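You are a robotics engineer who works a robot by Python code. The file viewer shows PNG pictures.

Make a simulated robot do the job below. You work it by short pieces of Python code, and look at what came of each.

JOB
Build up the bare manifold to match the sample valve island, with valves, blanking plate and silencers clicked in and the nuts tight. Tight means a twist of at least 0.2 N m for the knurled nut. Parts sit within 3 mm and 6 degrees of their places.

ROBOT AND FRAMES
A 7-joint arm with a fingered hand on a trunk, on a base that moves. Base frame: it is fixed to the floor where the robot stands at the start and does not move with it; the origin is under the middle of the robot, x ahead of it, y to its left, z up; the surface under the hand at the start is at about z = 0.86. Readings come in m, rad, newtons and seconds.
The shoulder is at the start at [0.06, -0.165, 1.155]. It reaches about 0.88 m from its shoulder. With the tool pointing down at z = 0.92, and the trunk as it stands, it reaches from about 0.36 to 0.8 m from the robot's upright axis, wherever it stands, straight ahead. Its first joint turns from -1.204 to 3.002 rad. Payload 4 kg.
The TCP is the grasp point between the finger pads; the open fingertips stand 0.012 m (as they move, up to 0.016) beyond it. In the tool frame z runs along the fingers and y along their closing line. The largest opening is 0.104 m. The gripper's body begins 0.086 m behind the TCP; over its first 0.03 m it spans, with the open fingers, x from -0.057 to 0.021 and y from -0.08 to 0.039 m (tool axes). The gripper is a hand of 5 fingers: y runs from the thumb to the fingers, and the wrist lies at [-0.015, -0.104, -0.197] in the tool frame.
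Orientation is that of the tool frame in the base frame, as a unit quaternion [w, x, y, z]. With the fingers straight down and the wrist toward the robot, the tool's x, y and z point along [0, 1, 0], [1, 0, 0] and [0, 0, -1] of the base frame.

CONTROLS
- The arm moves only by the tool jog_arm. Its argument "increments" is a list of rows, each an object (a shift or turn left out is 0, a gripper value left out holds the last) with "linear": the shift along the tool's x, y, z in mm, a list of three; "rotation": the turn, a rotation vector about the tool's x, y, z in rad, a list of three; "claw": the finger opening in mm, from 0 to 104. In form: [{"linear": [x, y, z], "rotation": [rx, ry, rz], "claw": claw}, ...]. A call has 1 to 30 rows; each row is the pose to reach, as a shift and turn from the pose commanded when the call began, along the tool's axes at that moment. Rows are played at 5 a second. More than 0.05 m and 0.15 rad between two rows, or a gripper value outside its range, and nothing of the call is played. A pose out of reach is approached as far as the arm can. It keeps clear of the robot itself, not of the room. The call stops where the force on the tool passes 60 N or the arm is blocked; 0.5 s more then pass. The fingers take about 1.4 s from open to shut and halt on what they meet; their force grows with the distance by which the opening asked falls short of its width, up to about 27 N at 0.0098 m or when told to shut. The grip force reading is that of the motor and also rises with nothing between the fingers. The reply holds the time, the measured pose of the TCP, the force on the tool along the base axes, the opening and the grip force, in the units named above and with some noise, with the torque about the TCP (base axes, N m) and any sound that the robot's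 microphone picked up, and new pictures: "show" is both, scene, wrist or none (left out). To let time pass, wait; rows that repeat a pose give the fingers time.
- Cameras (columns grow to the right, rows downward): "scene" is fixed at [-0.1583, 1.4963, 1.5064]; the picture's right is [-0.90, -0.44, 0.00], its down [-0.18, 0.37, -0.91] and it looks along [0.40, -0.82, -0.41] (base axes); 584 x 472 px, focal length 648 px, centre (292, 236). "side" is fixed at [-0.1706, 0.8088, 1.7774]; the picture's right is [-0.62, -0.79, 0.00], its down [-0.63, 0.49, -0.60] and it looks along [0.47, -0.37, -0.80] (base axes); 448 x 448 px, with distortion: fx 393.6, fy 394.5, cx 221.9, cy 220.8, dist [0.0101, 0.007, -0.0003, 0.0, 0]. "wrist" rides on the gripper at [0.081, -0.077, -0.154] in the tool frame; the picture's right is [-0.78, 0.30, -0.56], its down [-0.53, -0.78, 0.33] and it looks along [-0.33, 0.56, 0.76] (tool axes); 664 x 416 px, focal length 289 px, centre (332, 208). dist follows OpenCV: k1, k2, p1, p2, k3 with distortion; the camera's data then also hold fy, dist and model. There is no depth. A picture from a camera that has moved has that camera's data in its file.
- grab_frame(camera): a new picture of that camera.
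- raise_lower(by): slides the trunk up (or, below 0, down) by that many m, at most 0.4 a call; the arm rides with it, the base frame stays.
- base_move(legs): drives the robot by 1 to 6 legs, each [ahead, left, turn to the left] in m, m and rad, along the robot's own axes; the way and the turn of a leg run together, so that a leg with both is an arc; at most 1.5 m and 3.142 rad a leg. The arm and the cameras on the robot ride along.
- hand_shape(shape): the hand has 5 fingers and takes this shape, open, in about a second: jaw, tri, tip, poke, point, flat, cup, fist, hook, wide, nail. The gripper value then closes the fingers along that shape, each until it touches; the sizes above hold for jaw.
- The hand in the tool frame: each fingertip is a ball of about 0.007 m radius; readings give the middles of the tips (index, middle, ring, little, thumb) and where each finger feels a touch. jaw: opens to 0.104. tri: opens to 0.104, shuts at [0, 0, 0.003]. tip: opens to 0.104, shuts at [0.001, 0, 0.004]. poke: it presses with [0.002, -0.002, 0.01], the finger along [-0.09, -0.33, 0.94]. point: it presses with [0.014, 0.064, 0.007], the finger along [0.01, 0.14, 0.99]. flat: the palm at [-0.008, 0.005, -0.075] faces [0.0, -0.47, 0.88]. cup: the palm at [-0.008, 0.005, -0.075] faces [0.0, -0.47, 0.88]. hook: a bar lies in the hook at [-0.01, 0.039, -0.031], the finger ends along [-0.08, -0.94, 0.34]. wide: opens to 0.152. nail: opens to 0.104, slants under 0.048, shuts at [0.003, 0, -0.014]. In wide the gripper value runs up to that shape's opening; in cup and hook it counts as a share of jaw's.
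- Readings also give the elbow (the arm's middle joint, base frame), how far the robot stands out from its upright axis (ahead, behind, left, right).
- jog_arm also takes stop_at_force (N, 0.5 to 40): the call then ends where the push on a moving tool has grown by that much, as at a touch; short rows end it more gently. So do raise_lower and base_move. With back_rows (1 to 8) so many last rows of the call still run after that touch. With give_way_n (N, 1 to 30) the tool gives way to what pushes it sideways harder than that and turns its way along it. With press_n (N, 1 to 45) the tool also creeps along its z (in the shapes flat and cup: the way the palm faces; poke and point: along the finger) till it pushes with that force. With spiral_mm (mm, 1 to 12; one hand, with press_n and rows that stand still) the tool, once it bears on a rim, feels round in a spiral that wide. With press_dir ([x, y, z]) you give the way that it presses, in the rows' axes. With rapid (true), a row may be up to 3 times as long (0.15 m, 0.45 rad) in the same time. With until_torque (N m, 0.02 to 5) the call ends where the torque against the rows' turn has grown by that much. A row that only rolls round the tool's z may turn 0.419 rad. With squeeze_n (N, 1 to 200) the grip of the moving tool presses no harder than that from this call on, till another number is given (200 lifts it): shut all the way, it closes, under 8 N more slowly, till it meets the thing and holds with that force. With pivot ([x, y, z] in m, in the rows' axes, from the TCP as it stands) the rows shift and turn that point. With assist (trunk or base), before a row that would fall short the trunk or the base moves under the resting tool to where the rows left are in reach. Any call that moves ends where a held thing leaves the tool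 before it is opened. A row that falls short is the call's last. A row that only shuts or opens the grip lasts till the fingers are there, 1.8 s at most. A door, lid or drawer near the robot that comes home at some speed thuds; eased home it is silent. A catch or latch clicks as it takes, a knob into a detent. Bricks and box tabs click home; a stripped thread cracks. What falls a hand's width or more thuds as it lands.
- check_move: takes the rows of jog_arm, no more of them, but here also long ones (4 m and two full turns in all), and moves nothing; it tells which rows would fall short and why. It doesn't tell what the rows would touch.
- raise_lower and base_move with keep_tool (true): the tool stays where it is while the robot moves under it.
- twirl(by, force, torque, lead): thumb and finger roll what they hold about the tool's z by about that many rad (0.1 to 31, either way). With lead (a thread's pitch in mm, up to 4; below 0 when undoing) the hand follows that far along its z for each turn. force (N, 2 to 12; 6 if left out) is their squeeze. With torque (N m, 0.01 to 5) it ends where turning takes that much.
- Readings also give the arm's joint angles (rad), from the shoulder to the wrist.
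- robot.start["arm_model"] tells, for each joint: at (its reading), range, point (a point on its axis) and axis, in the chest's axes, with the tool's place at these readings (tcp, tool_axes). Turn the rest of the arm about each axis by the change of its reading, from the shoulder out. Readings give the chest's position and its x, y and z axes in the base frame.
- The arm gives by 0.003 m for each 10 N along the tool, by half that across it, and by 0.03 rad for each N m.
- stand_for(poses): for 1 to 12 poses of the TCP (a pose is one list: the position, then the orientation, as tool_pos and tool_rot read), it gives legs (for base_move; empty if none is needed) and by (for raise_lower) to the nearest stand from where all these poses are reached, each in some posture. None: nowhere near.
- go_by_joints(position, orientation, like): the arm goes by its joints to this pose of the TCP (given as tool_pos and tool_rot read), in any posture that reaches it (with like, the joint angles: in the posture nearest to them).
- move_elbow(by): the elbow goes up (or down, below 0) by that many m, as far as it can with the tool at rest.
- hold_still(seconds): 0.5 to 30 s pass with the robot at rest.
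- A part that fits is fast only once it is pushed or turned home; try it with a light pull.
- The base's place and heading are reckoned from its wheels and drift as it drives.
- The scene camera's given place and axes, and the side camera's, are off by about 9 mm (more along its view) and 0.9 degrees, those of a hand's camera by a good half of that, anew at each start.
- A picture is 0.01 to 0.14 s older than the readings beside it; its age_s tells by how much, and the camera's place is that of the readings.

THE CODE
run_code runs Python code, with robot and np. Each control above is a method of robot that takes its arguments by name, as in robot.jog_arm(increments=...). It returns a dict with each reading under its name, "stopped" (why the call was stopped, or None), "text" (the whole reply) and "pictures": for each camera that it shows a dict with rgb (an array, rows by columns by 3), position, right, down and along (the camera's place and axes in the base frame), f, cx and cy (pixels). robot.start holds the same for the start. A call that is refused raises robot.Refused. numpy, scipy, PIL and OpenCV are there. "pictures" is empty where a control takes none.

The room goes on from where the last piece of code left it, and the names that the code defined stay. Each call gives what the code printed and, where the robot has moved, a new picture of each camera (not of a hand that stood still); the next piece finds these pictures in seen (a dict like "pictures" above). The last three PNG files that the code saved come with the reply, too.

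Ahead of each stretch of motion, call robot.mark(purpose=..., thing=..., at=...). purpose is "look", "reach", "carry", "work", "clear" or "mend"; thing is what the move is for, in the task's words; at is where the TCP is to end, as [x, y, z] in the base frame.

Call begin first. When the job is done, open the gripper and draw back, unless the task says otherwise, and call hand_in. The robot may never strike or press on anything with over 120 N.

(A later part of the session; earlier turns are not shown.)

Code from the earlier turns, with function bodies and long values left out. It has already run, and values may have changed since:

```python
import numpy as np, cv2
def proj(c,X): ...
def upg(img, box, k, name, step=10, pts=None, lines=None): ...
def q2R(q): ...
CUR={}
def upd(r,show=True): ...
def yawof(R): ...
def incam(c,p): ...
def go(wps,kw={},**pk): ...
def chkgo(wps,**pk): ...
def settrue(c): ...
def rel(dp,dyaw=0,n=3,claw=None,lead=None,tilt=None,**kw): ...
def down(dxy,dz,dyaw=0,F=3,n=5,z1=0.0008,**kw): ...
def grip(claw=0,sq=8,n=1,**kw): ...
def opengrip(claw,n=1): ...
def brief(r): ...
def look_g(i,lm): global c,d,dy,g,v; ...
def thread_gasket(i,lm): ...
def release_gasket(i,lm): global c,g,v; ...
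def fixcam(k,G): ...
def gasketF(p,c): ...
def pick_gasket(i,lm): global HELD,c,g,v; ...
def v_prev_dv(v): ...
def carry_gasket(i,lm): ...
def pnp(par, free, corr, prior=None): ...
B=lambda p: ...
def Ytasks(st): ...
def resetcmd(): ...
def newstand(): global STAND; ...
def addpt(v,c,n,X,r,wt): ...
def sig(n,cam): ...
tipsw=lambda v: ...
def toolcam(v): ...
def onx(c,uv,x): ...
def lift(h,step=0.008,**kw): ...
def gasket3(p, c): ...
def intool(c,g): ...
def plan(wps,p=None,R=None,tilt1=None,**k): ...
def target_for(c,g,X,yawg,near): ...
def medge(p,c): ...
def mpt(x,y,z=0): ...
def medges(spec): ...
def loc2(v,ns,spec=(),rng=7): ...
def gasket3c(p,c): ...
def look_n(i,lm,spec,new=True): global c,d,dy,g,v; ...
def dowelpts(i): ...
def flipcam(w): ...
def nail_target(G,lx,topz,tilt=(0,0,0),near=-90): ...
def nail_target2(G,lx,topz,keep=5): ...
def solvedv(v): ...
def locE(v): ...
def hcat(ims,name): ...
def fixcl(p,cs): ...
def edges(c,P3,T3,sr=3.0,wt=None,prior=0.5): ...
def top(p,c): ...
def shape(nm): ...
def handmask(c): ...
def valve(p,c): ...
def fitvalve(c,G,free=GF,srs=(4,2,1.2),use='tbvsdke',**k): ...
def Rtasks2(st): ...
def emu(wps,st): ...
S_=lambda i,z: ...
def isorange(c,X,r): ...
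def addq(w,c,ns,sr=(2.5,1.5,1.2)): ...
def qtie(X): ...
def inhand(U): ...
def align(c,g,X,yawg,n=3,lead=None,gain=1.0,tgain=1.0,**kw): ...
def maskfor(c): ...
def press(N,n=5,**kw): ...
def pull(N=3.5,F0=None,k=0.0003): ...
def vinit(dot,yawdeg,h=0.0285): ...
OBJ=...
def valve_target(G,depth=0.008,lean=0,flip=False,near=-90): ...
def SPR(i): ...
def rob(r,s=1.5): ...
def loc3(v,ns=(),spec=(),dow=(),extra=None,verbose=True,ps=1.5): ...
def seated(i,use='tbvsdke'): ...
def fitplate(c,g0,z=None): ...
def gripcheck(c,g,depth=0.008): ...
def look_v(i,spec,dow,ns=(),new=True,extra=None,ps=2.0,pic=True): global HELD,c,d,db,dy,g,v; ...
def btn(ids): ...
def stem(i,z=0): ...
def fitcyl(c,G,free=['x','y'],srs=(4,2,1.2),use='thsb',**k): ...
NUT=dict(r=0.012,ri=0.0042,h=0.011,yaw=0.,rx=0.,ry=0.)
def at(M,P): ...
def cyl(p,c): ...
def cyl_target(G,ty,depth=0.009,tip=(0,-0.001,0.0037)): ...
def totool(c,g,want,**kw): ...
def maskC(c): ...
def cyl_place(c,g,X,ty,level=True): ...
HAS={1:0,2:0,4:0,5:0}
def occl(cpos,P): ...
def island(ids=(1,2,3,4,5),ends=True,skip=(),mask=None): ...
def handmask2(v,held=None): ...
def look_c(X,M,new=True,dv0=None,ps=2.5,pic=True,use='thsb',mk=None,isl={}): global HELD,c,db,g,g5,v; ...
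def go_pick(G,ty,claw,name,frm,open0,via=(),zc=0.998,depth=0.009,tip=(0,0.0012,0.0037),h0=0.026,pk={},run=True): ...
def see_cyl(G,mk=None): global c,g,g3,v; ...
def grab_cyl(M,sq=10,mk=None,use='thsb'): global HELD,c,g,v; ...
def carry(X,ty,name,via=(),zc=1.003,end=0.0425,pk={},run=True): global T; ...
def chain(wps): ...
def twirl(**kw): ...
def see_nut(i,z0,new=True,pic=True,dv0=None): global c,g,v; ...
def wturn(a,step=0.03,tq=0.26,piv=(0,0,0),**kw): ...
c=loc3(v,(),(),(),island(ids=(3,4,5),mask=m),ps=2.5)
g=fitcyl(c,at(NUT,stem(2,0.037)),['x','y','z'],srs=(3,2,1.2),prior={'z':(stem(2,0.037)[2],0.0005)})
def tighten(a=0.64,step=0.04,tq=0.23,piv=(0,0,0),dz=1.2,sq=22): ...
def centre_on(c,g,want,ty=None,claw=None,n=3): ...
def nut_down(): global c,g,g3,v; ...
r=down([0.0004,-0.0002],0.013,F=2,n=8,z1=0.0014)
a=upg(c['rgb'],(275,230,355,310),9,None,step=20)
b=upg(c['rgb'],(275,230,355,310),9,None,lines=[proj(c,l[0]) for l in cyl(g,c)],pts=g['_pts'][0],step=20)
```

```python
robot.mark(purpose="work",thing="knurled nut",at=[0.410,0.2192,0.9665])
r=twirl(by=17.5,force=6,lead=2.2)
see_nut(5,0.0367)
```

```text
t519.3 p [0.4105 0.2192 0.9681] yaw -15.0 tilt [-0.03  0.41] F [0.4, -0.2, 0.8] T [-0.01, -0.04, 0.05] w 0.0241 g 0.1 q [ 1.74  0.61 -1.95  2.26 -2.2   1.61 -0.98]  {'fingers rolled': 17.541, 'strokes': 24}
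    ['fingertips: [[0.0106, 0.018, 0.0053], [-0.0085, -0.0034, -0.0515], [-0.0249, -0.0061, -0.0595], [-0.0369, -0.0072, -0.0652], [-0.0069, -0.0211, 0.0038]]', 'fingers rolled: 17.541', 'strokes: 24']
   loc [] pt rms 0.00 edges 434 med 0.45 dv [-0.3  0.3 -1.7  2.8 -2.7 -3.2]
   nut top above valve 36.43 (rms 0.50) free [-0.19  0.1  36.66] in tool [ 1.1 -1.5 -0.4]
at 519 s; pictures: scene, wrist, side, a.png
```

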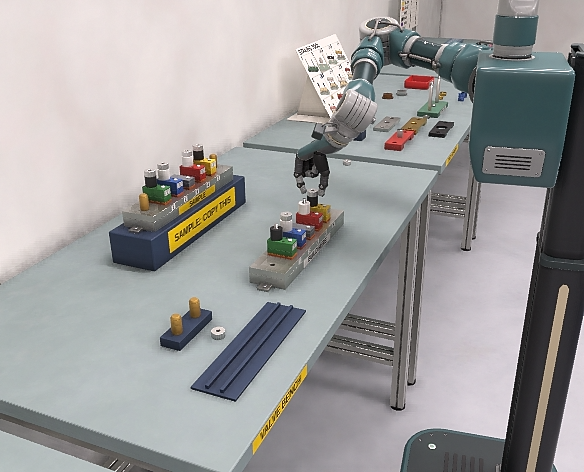

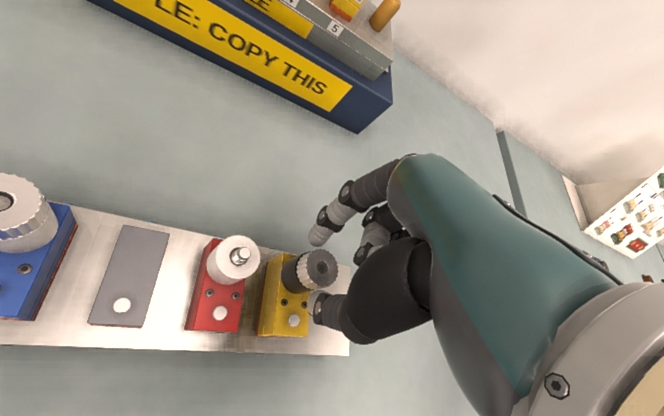

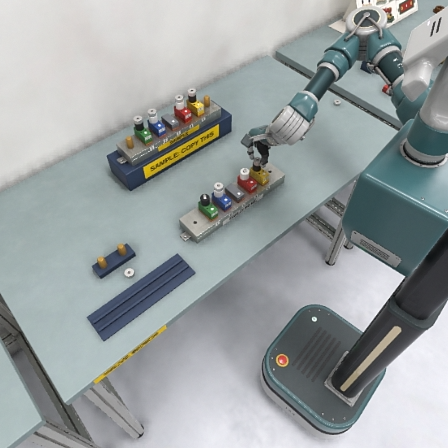

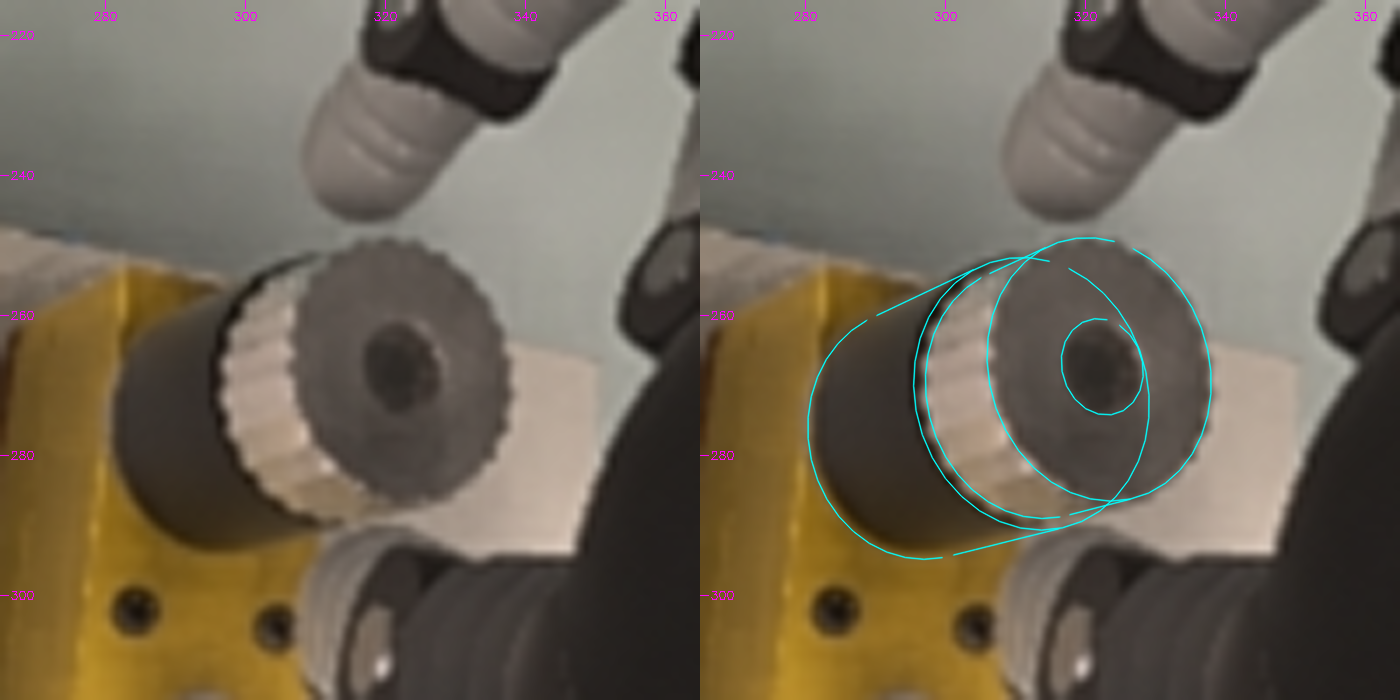

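```python
WTT=np.array([0,0.2,-1.7])/1000
dp=CUR['R']@(intool(c,g)[0]-WTT);r=rel(dp*[0.75,0.75,0.9],0,n=2);resetcmd()
see_nut(5,0.0364,pic=False)
```

```text
t520.2 p [0.41   0.2208 0.9666] yaw -15.0 tilt [-0.03  0.41] F [-1.0, -0.4, -0.1] T [-0.02, -0.01, -0.02] w 0.0251 g 0.1 q [ 1.74  0.6  -1.95  2.26 -2.2   1.61 -0.98]  {'turn': [4.538, -1.396]}
   asked [-1.1  1.1 -1.2] moved [-0.5  1.6 -1.5]
   loc [] pt rms 0.00 edges 432 med 0.41 dv [-0.   0.  -1.5  4.1 -1.2 -1.7]
   nut top above valve 36.48 (rms 0.53) free [-0.22  0.08 36.64] in tool [ 0.4 -0.3 -2.3]
at 520 s; pictures: scene, wrist, side
```

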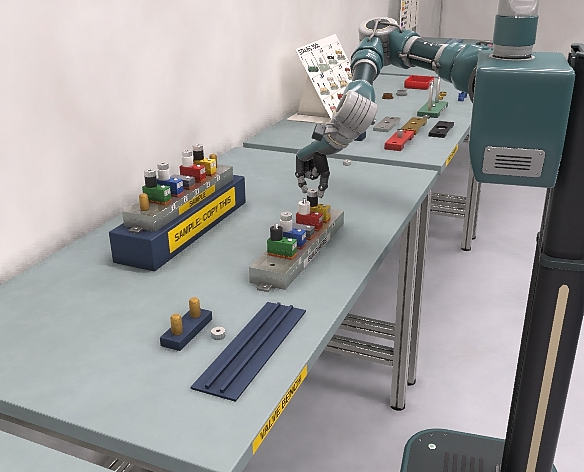

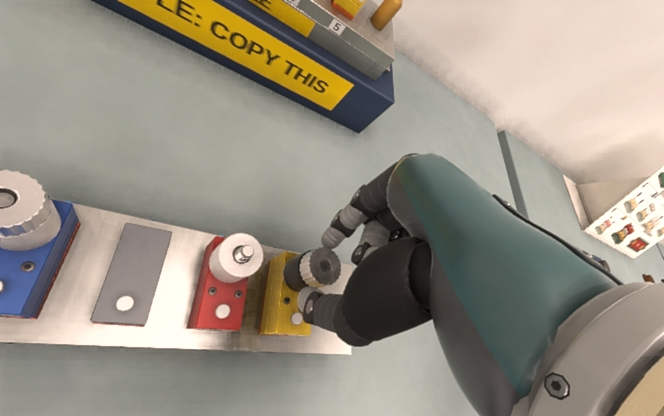

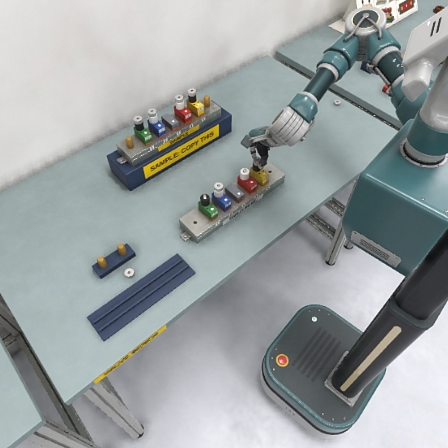

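```python
r=twirl(by=5,force=12,torque=0.24,lead=1.0)
see_nut(5,0.036)
```

```text
t543.7 p [0.42   0.2128 0.9656] yaw -153.9 tilt [0.38 0.17] F [-0.5, -1.3, 0.0] T [0.0, 0.03, -0.01] w 0.0283 g 0.1 q [ 1.51  0.46 -1.65  1.5  -1.17  1.92  0.82]  {'mean force': [0.84, -3.65, -0.2], 'touch': [[-0.0039, 0.0166, 0.0039], None, None, None, None], 'fingers rolled': 4.992, 'strokes': 6}
    ['mean force: [0.84, -3.65, -0.2]', 'fingertips: [[0.0, 0.0212, 0.004], [-0.0087, -0.0038, -0.0465], [-0.0249, -0.0073, -0.0557], [-0.037, -0.0082, -0.0617], [-0.0001, -0.0205, 0.0028]]', 'fingers rolled: 4.992', 'strokes: 6']
   loc [] pt rms 0.00 edges 185 med 0.20 dv [-1.3  1.6 -1.4  0.4  6.4 -2.3]
   nut top above valve 36.07 (rms 0.44) free [-0.39 -0.18 35.75] in tool [-10.9   6.3  -2.7]
at 544 s; pictures: scene, wrist, side, a.png
```

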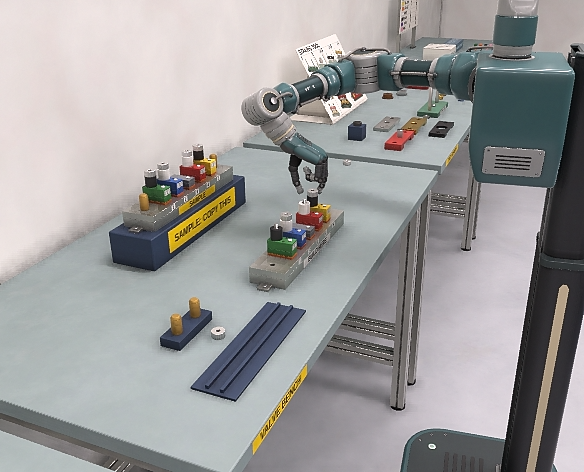

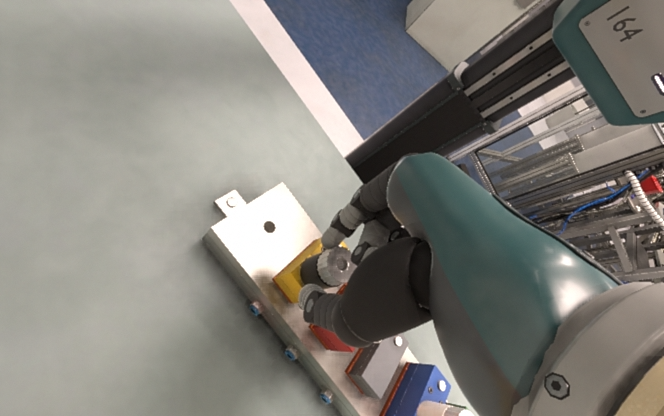

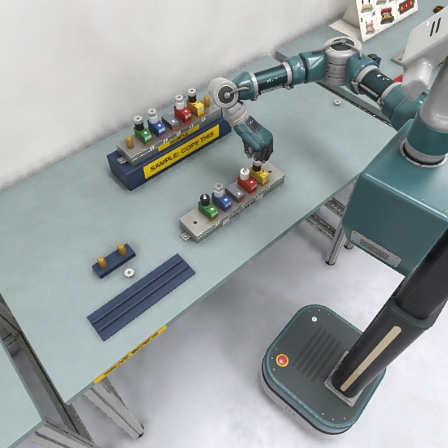

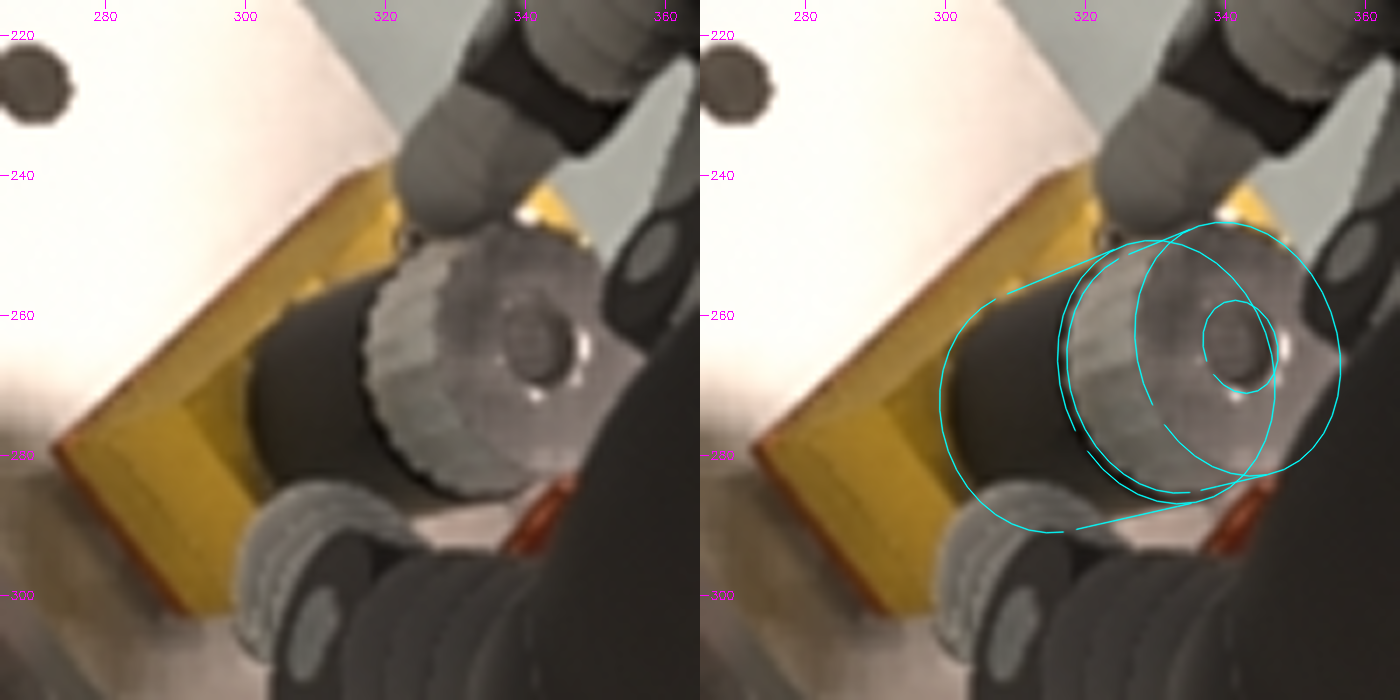

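```python
robot.mark(purpose="mend",thing="knurled nut",at=[0.410,0.220,0.9665])
CUR['yaw']=((CUR['yaw']+270)%360)-270;print(CUR['yaw'])
dp=CUR['R']@(intool(c,g)[0]-np.array([0,0.2,-1.5])/1000);r=rel(dp*[0.9,0.9,0.9],0,n=4,claw=34);resetcmd()
see_nut(5,0.036)
```

```text
-153.85286438126374
t544.9 p [0.411  0.2208 0.9658] yaw -153.9 tilt [0.38 0.17] F [0.0, 0.7, -0.5] T [0.03, -0.02, -0.01] w 0.0344 g 0.1 q [ 1.58  0.44 -1.76  1.52 -1.09  1.83  0.82]  {'turn': [2.094, -3.84]}
   asked [-9.3  6.3  1.1] moved [-9.   8.   0.2]
   loc [] pt rms 0.00 edges 205 med 0.24 dv [-0.6  0.1 -1.8  1.7 12.2 -1.5]
   nut top above valve 35.80 (rms 0.52) free [-0.03 -0.3  35.99] in tool [-0.7  1.6 -1.5]
at 545 s; pictures: scene, wrist, side, a.png
```

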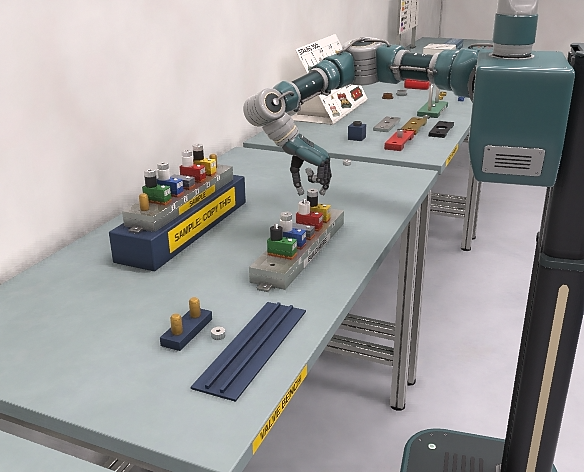

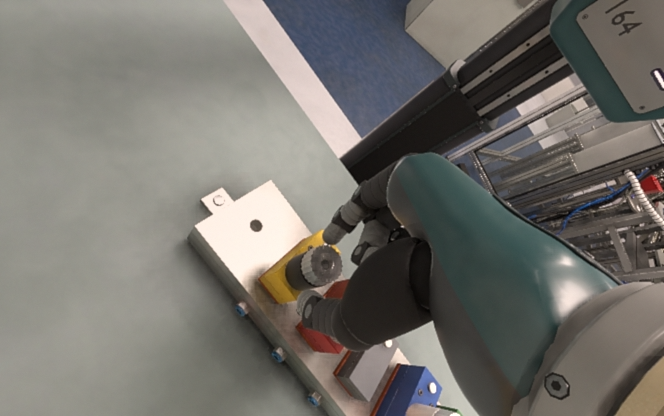

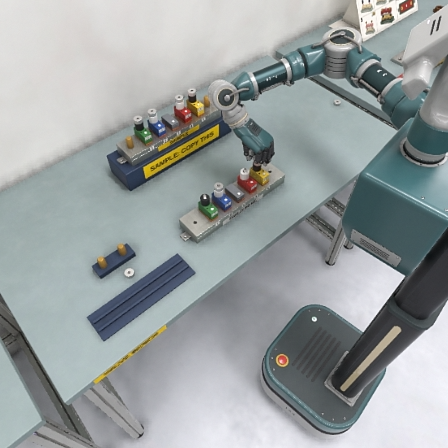

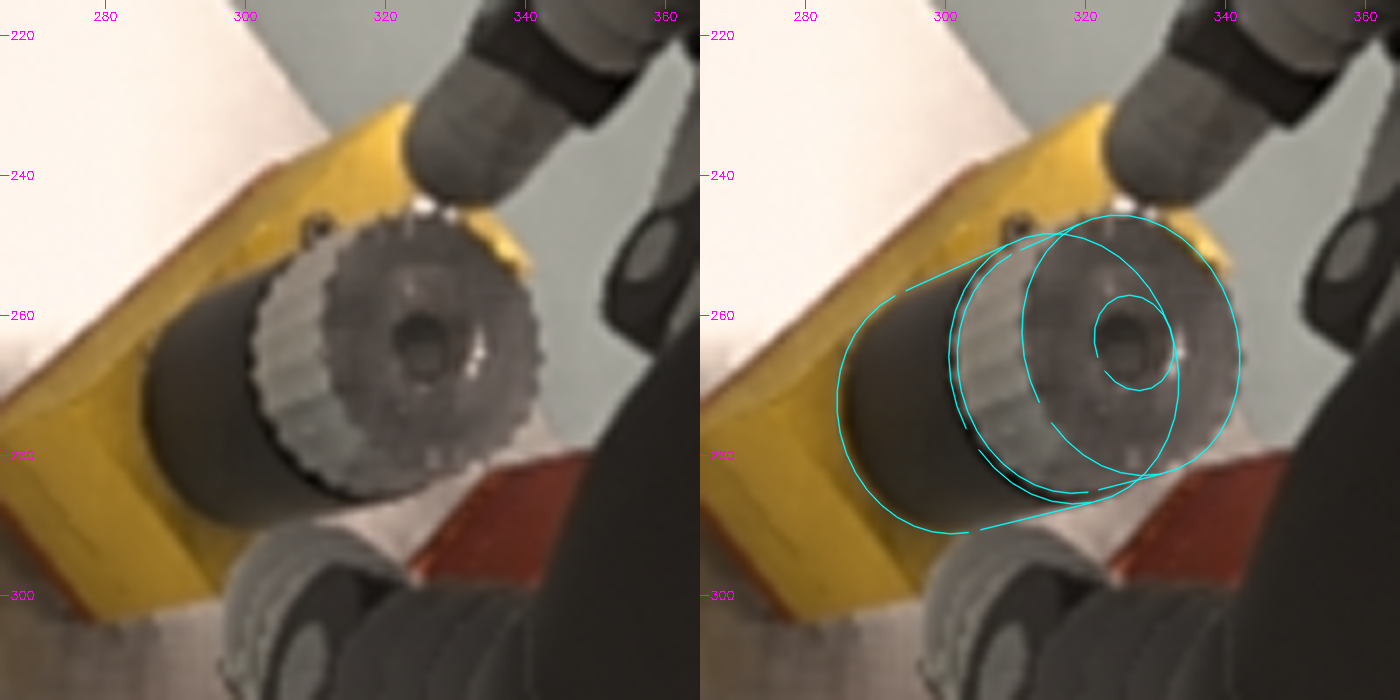

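```python
dp=CUR['R']@np.array([-0.0005,0.001,0.0002]);r=rel(dp,0,n=2);resetcmd()
see_nut(5,0.036,pic=False);ntop=intool(c,g)[0]
robot.mark(purpose="work",thing="knurled nut",at=[0.410,0.220,0.9658])
def steptight(ntop,sq=18,tq=0.25,step=0.1,nmax=8,first=2):
    r0=grip(0,sq,2);out=[];a=0
    for k in range(nmax):
        m=first if k==0 else 1
        r=robot.jog_arm(increments=[{'rotation':[0,0,step*(j+1)/2]} for j in range(2*m)],pivot=[float(ntop[0]),float(ntop[1]),0]);a+=step*m
        tp=np.array(r['fingertips'])*1000;out.append((a,r));T=r['ft_torque'][2];F=np.array(r['force'])
        if T>=tq or tp[4,2]<ntop[2]*1000+1.8 or np.hypot(*F[:2])>6 or r['stopped'] or tp[4,0]<-6.5: break
    r2=robot.jog_arm(increments=[{'claw':34}])
    for a,r in out:
        tp=np.array(r['fingertips'])*1000;print('  a %.2f yaw %.1f T'%(a,yawof(q2R(r['tool_rot']))),r['ft_torque'],'F',r['force'],'idx',tp[0],'th',tp[4],'g',r['grasp_force'],'p',r['tool_pos'],r.get('heard',''))
    upd(r2);resetcmd();CUR['claw']=34;return out
out=steptight(ntop)
see_nut(5,0.036)
```

```text
t545.5 p [0.4097 0.2191 0.9662] yaw -153.9 tilt [0.38 0.17] F [0.4, 0.2, 0.4] T [0.0, -0.01, 0.02] w 0.0344 g 0.1 q [ 1.58  0.44 -1.76  1.53 -1.09  1.83  0.82]  {'turn': [2.094, -3.84]}
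   asked [-1.1  0.  -0.2] moved [-1.3 -1.7  0.4]
   loc [] pt rms 0.00 edges 200 med 0.23 dv [-0.2  0.2 -1.5  1.9 11.4 -3. ]
   nut top above valve 35.63 (rms 0.49) free [ 0.39 -0.45 36.44] in tool [-1.   0.3 -0.8]
t546.8 p [0.4102 0.22   0.9654] yaw -153.9 tilt [0.38 0.17] F [-1.5, 0.0, 1.1] T [-0.02, -0.01, -0.01] w 0.0206 g 15.7 q [ 1.58  0.44 -1.76  1.52 -1.09  1.83  0.82]  {'mean force': [-0.21, -0.16, 0.0], 'touch': [[-0.0003, 0.0135, 0.0037], None, None, None, [0.0004, -0.0097, 0.0033]], 'turn': [2.094, -3.84]}
   tips [[0.0003, 0.0172, 0.0044], [-0.0085, -0.0036, -0.0507], [-0.0247, -0.0068, -0.0592], [-0.037, -0.0081, -0.0651], [0.0006, -0.0158, 0.003]]
  a 0.20 yaw -165.2 T [0.0, 0.0, 0.05] F [0.1, -1.7, 0.2] idx [-0.4 13.7  3.3] th [ -1.7 -17.4   1.8] g 18.5 p [0.4098, 0.218, 0.9665] 
  a 0.30 yaw -170.8 T [-0.01, 0.07, 0.07] F [2.0, 0.0, 0.6] idx [ 1.1 14.1  3.6] th [ -2.1 -15.7   3. ] g 18.0 p [0.409, 0.2196, 0.9665] 
  a 0.40 yaw -176.6 T [0.02, 0.07, 0.12] F [1.6, 1.0, 1.1] idx [ 4.1 14.1  3.7] th [ -1.8 -16.3   1.6] g 18.1 p [0.409, 0.2203, 0.9657] 
  a 0.50 yaw 177.6 T [0.02, 0.02, 0.01] F [-2.8, -5.8, -0.2] idx [ 4.1 13.   2.7] th [  8.8 -11.7   1.3] g 17.5 p [0.4091, 0.2176, 0.9655] 
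t553.5 p [0.4096 0.2172 0.9673] yaw 177.6 tilt [0.25 0.24] F [0.2, -0.1, 0.7] T [-0.03, 0.03, 0.01] w 0.0334 g 0.0 q [ 1.56  0.56 -1.73  1.55 -0.98  1.65  1.18]  {'mean force': [-3.43, -4.4, 0.74], 'turn': [1.745, -4.363]}
   loc [] pt rms 0.00 edges 111 med 0.20 dv [ 0.8  0.8 -1.6  2.9 11.2 -1.4]
   nut top above valve 35.73 (rms 0.40) free [ 0.23 -0.21 36.18] in tool [-2.7 -0.5 -1.9]
at 554 s; pictures: scene, wrist, side, a.png
```

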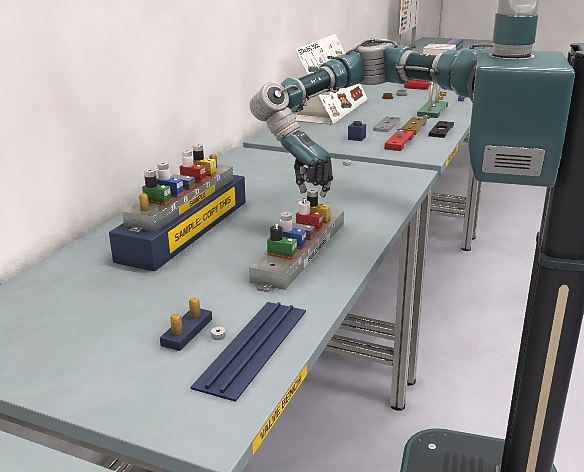

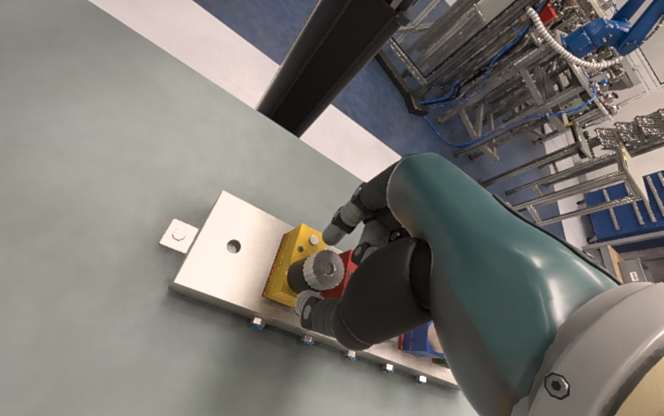

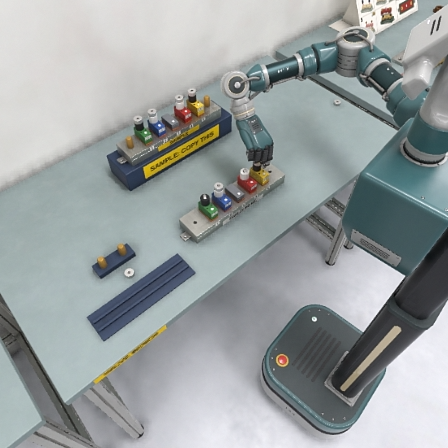

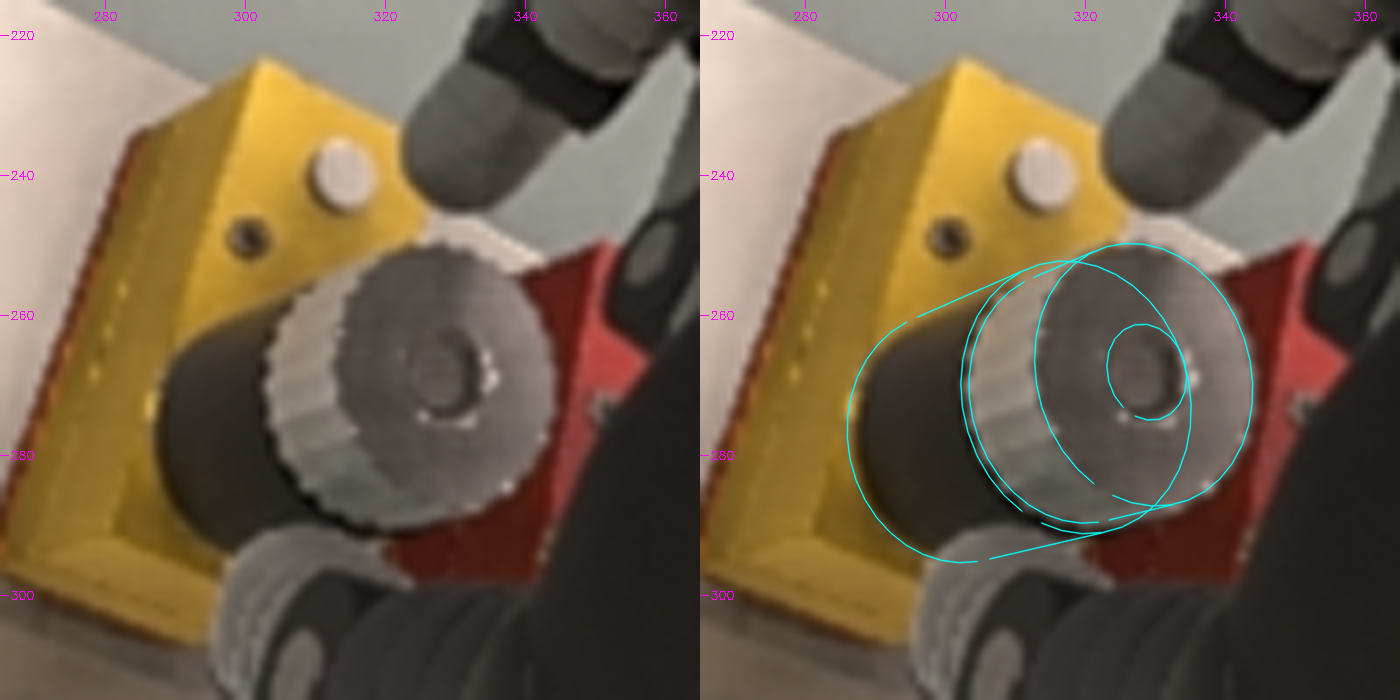

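```python
HAS[5]=2
G=dict(OBJ['nC']);print(CUR['yaw'])
r=go_pick(G,-75,40,"knurled nut","knurled nut",None,via=[((0.455,0.02,0.995),-130)],depth=0.004,tip=(0,0,0.0037),h0=0.022,pk=dict(vmax=0.04))
if r: see_cyl(G)
```

```text
-182.43137162244525
20 every row is in reach
t558.6 p [ 0.5202 -0.2829  0.8941] yaw -75.2 tilt [-0.08 -0.24] F [-0.7, -0.4, 0.0] T [0.05, -0.01, 0.03] w 0.038 g 0.0 q [ 1.72  1.35 -2.16  1.5  -2.19  1.26 -1.26]  {'turn': [1.571, -1.222]}
   err mm [-0.9 -0.5 -0.3]
{'x': 519.12, 'y': -286.2, 'z': 872.7} rms 0.41 n 80 {'x': 0.05, 'y': 0.06}
{'x': 519.62, 'y': -285.44, 'z': 874.28} rms 0.34 n 80 {'x': 0.2, 'y': 0.31, 'z': 0.64}
[[0.0002, 0.0273, 0.004], [-0.0078, -0.0044, -0.0469], [-0.0251, -0.0068, -0.0547], [-0.0364, -0.0086, -0.0626], [-0.0003, -0.0279, 0.0028]]
in tool [ 0.8 -0.9 21.3] [ 1.5 -1.5 19.7]
at 559 s; pictures: scene, wrist, side, a.png
```

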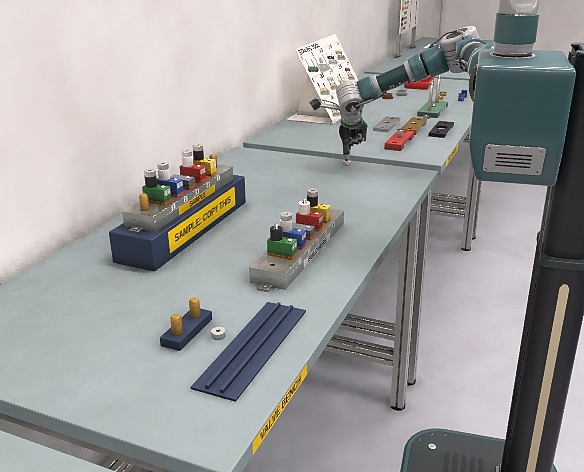

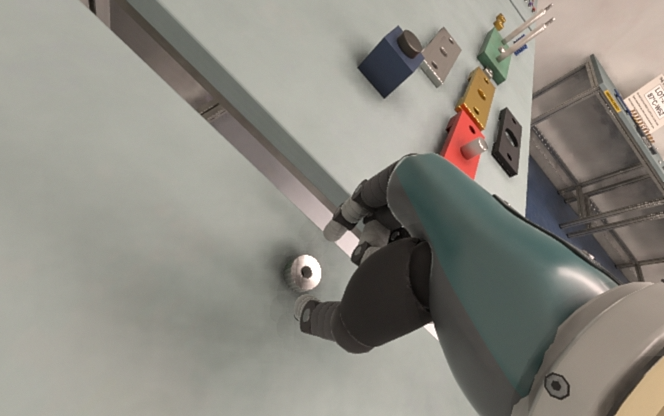

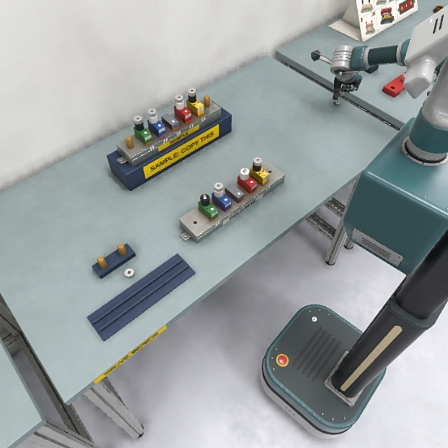

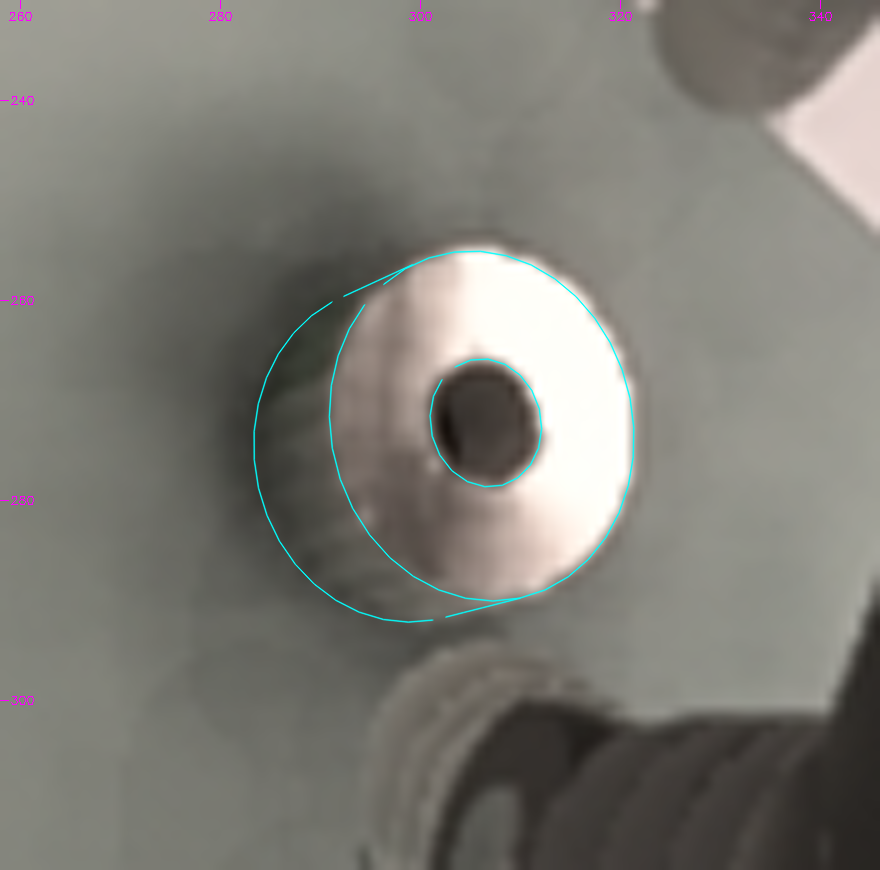

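```python
nut_down()
```

```text
t560.5 p [ 0.5203 -0.2802  0.8733] yaw -75.3 tilt [ 0.24 -0.08] F [0.1, 0.5, 1.1] T [0.03, 0.02, -0.04] w 0.0394 g 0.0 q [ 1.67  1.32 -2.17  1.48 -2.2   1.21 -1.21]  {'touch': [None, None, None, None, [0.0042, -0.0321, 0.0124]], 'turn': [1.571, -1.047]}
[0.8 1.5 0. ] [ 1.4  0.8 -1.3]
at 561 s; pictures: scene, wrist, side, a.png
```

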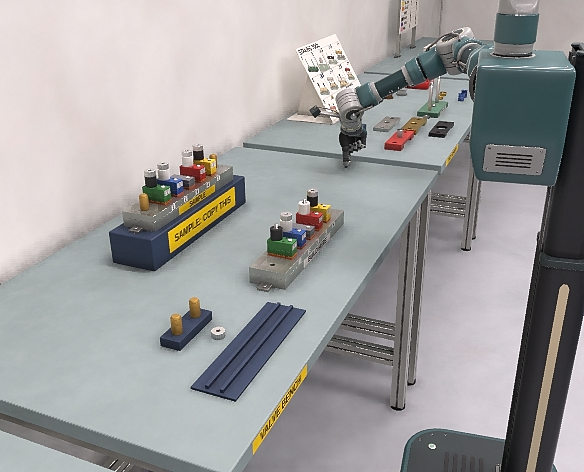

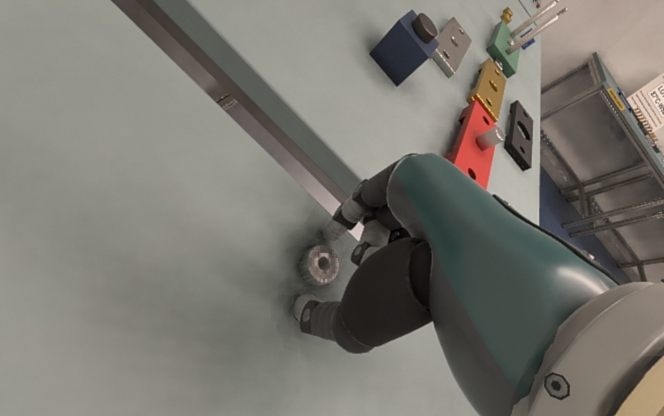

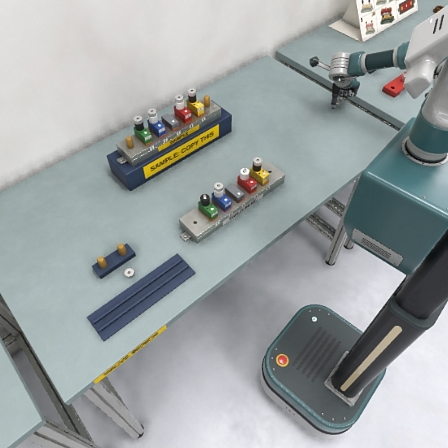

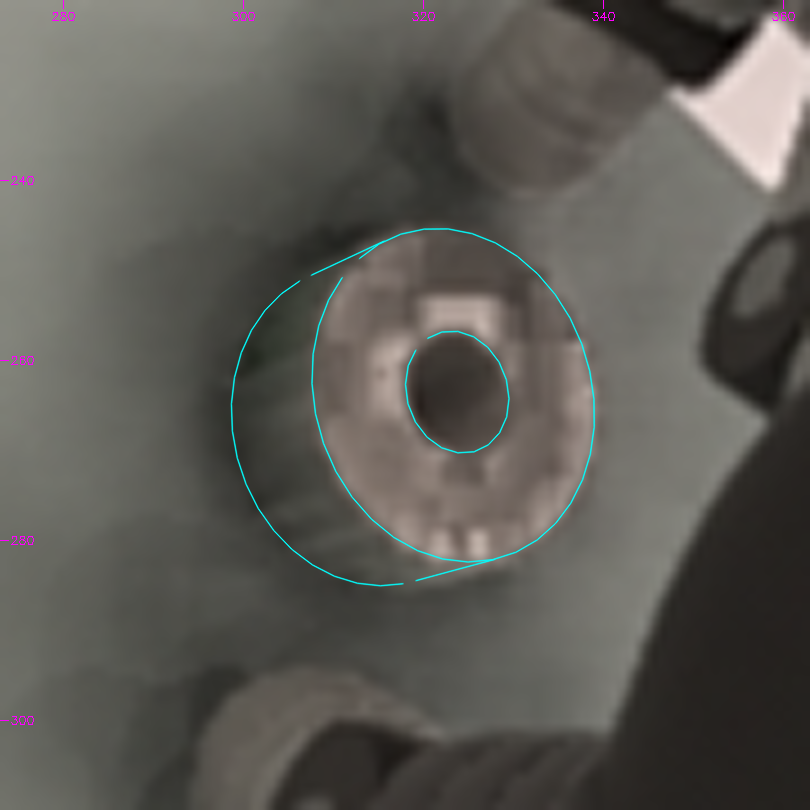

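```python
grab_cyl(NUT,sq=7)
assert 0.017<CUR['width']<0.024
r=carry(stem(4,0.0345+0.009+0.012)+[0.0015,0,0],-15,"knurled nut",via=[((0.445,0.08,0.998),-35)],zc=0.998,end=0.02,pk=dict(acc=0.009))
if r: look_c(stem(4,0.0345),NUT,dv0=np.array([-0.3,-0.3,-1.2,3,-1,-1])/1000)
```

```text
t562.4 p [ 0.5202 -0.2804  0.8729] yaw -75.3 tilt [ 0.13 -0.1 ] F [0.2, -0.1, 0.5] T [-0.02, 0.01, 0.03] w 0.0239 g 6.4 q [ 1.67  1.32 -2.17  1.48 -2.2   1.21 -1.21]  {'mean force': [-0.25, 0.05, 1.33], 'touch': [[0.0002, 0.0132, 0.0038], None, None, None, [0.0019, -0.0122, 0.0028]], 'turn': [1.571, -1.047]}
   tips [[-0.0002, 0.0176, 0.0026], [-0.0081, -0.0032, -0.0532], [-0.0242, -0.007, -0.0609], [-0.036, -0.0072, -0.0664], [0.0004, -0.0168, 0.0022]]
{'x': 517.85, 'y': -286.44, 'z': 872.7} rms 0.42 n 62 {'x': 0.06, 'y': 0.07}
in tool [ 0.9  1.1 -0.4]
{'rx': 1.18, 'ry': 0.09, 'x': 518.49, 'y': -285.41, 'z': 874.5} rms 0.40 n 62 {'x': 0.26, 'y': 0.43, 'z': 0.73, 'rx': 0.92, 'ry': 0.94}
23 every row is in reach
t568.2 p [0.4071 0.2701 0.9845] yaw -15.0 tilt [-0.21  0.27] F [-0.1, 0.9, -0.2] T [0.04, -0.01, -0.01] w 0.0229 g 2.7 q [ 1.73  0.45 -1.87  2.17 -2.12  1.67 -0.96]  {'touch': [[0.0012, 0.0126, 0.0039], None, None, None, [0.0021, -0.0119, 0.0024]], 'turn': [4.538, -1.571]}
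   err mm [-0.   0.6 -0.6]
   loc [] pt rms 0.00 edges 504 med 0.37 dv [ 0.4  0.  -1.4  1.7  0.7 -0.8]
   pred top [ 1.47 -0.02 18.84] bottom [1.42 0.05 6.84] axis [ 0.3 -0.3] in tool [ 0.9  1.1 -0.4] rms 0.00
   fit3 top [ 0.72  1.64 19.23] bottom [0.66 1.72 7.23] axis [ 0.3 -0.3] in tool [ 2.4 -0.1 -0.8] rms 0.55
   fit5 top [ 0.46  2.09 20.27] bottom [0.4  2.61 8.28] axis [ 0.3 -2.5] in tool [ 2.7 -0.4 -1.8] rms 0.47
at 568 s; pictures: scene, wrist, side, b.png, a.png
```

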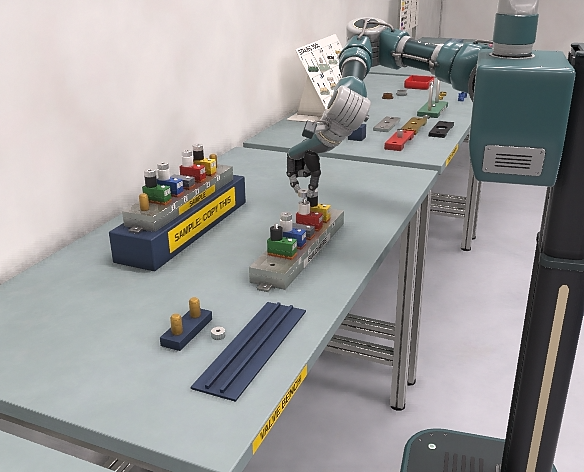

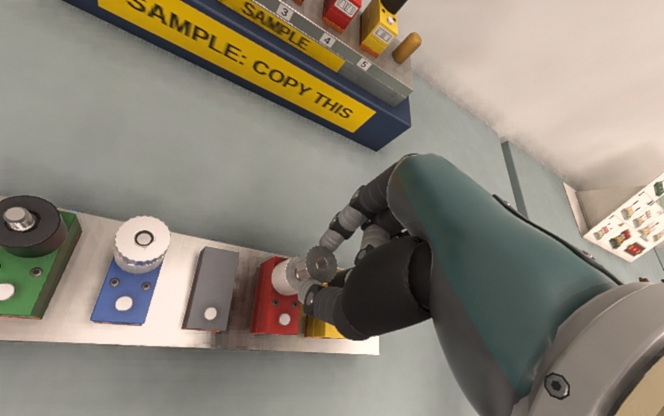

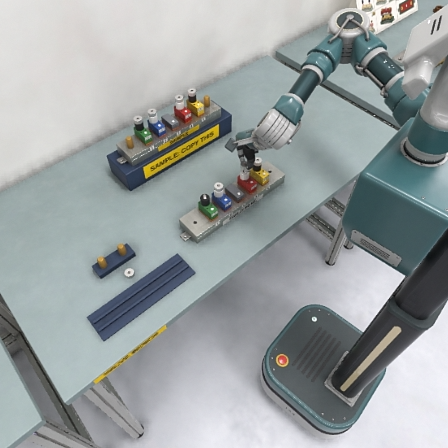

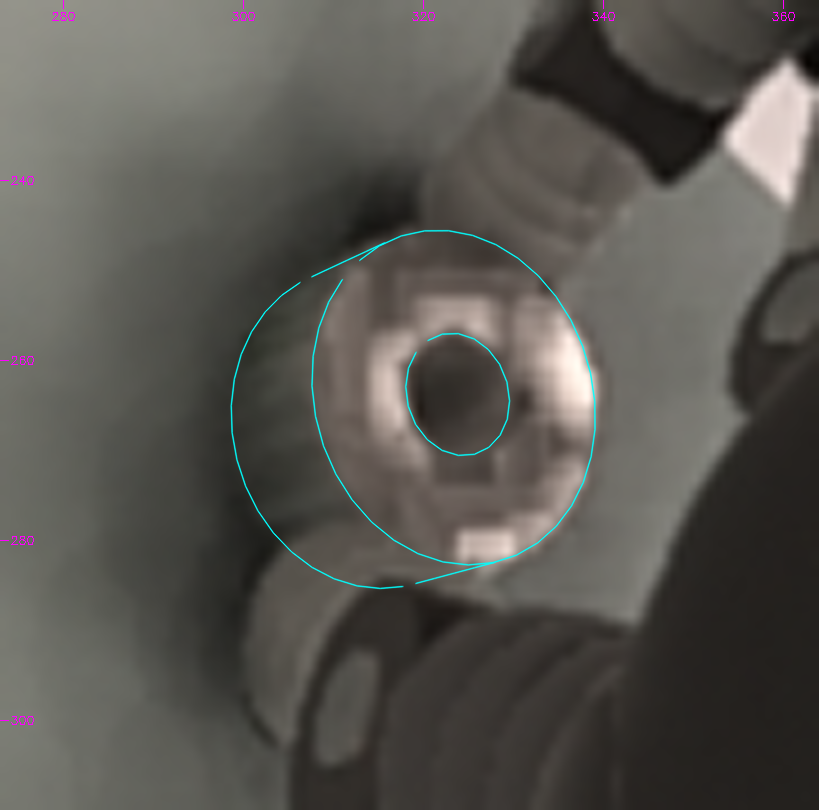

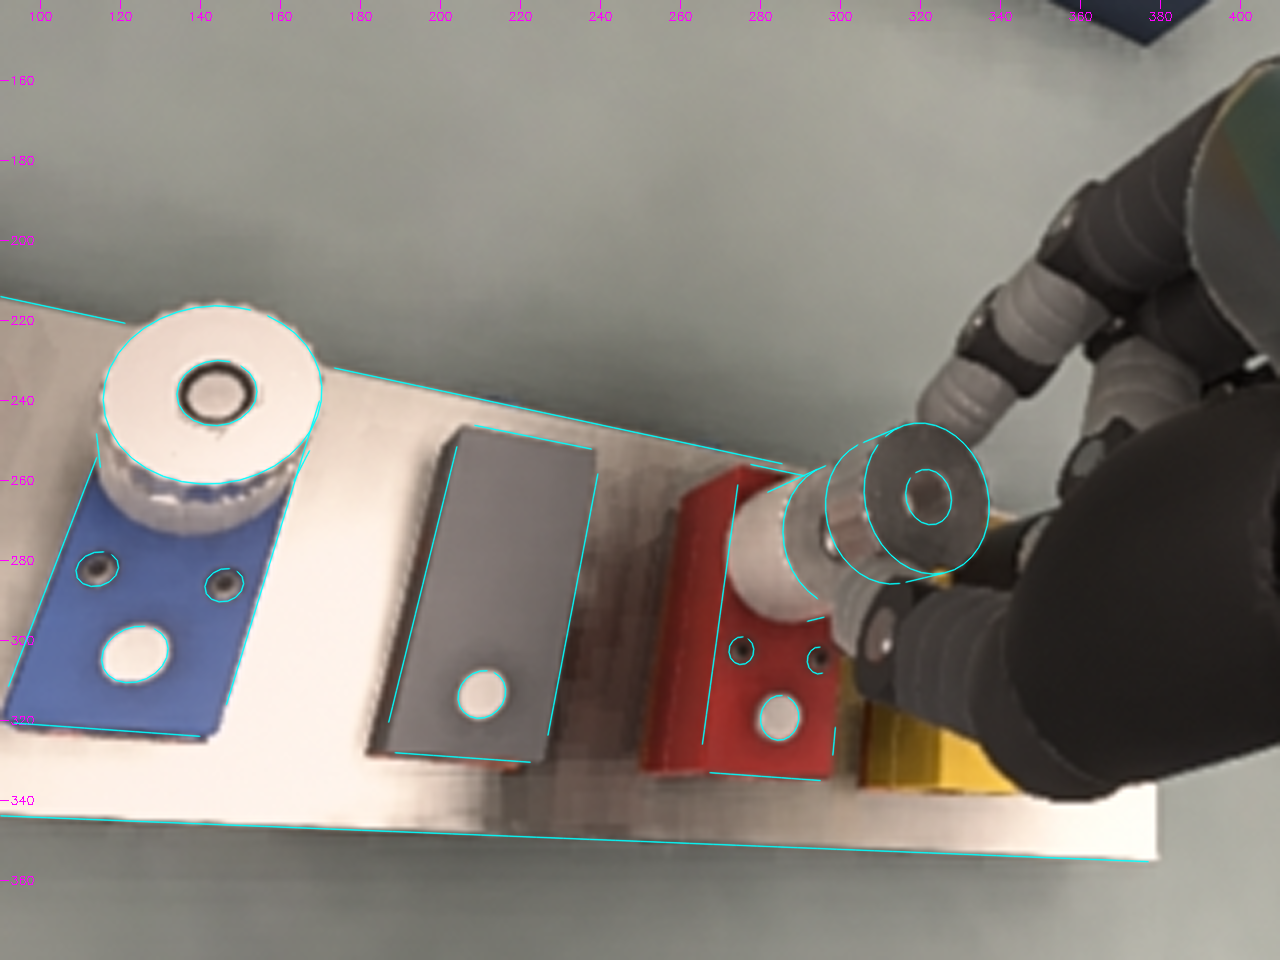

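```python
HELD=incam(c,g)
r=down([-0.0004,-0.0012],0.004,F=2,n=2,z1=0.001)
look_c(stem(4,0.0345),NUT)
a=upg(c['rgb'],(275,230,355,310),9,None,step=20);b=upg(c['rgb'],(275,230,355,310),9,None,lines=[proj(c,l[0]) for l in cyl(g,c)],pts=g['_pts'][0],step=20);hcat([a,b],'a.png')
```

```text
t569.2 p [0.4056 0.268  0.981 ] yaw -15.0 tilt [-0.21  0.27] F [0.2, 0.0, -0.1] T [0.02, 0.01, 0.01] w 0.023 g 3.2 q [ 1.72  0.45 -1.87  2.17 -2.13  1.67 -0.95]  {'touch': [[0.0007, 0.0132, 0.0034], None, None, None, [0.0004, -0.0114, 0.0025]], 'turn': [4.538, -1.571]}
   asked [-0.4 -1.2 -4. ] moved [-1.5 -2.1 -3.5]
   loc [] pt rms 0.00 edges 493 med 0.38 dv [ 1.5 -1.3 -2.6 -0.4 -1.  -0.7]
   pred top [-0.9   0.2  15.23] bottom [-0.96  0.28  3.23] axis [ 0.3 -0.3] in tool [ 2.4 -0.1 -0.8] rms 0.00
   fit3 top [-1.   -0.06 15.56] bottom [-1.07  0.02  3.56] axis [ 0.3 -0.3] in tool [ 2.1 -0.1 -1.1] rms 0.46
   fit5 top [-0.93  0.12 15.95] bottom [-1.42  0.33  3.96] axis [ 2.3 -1. ] in tool [ 2.3 -0.1 -1.5] rms 0.39
at 569 s; pictures: scene, wrist, side, a.png
```

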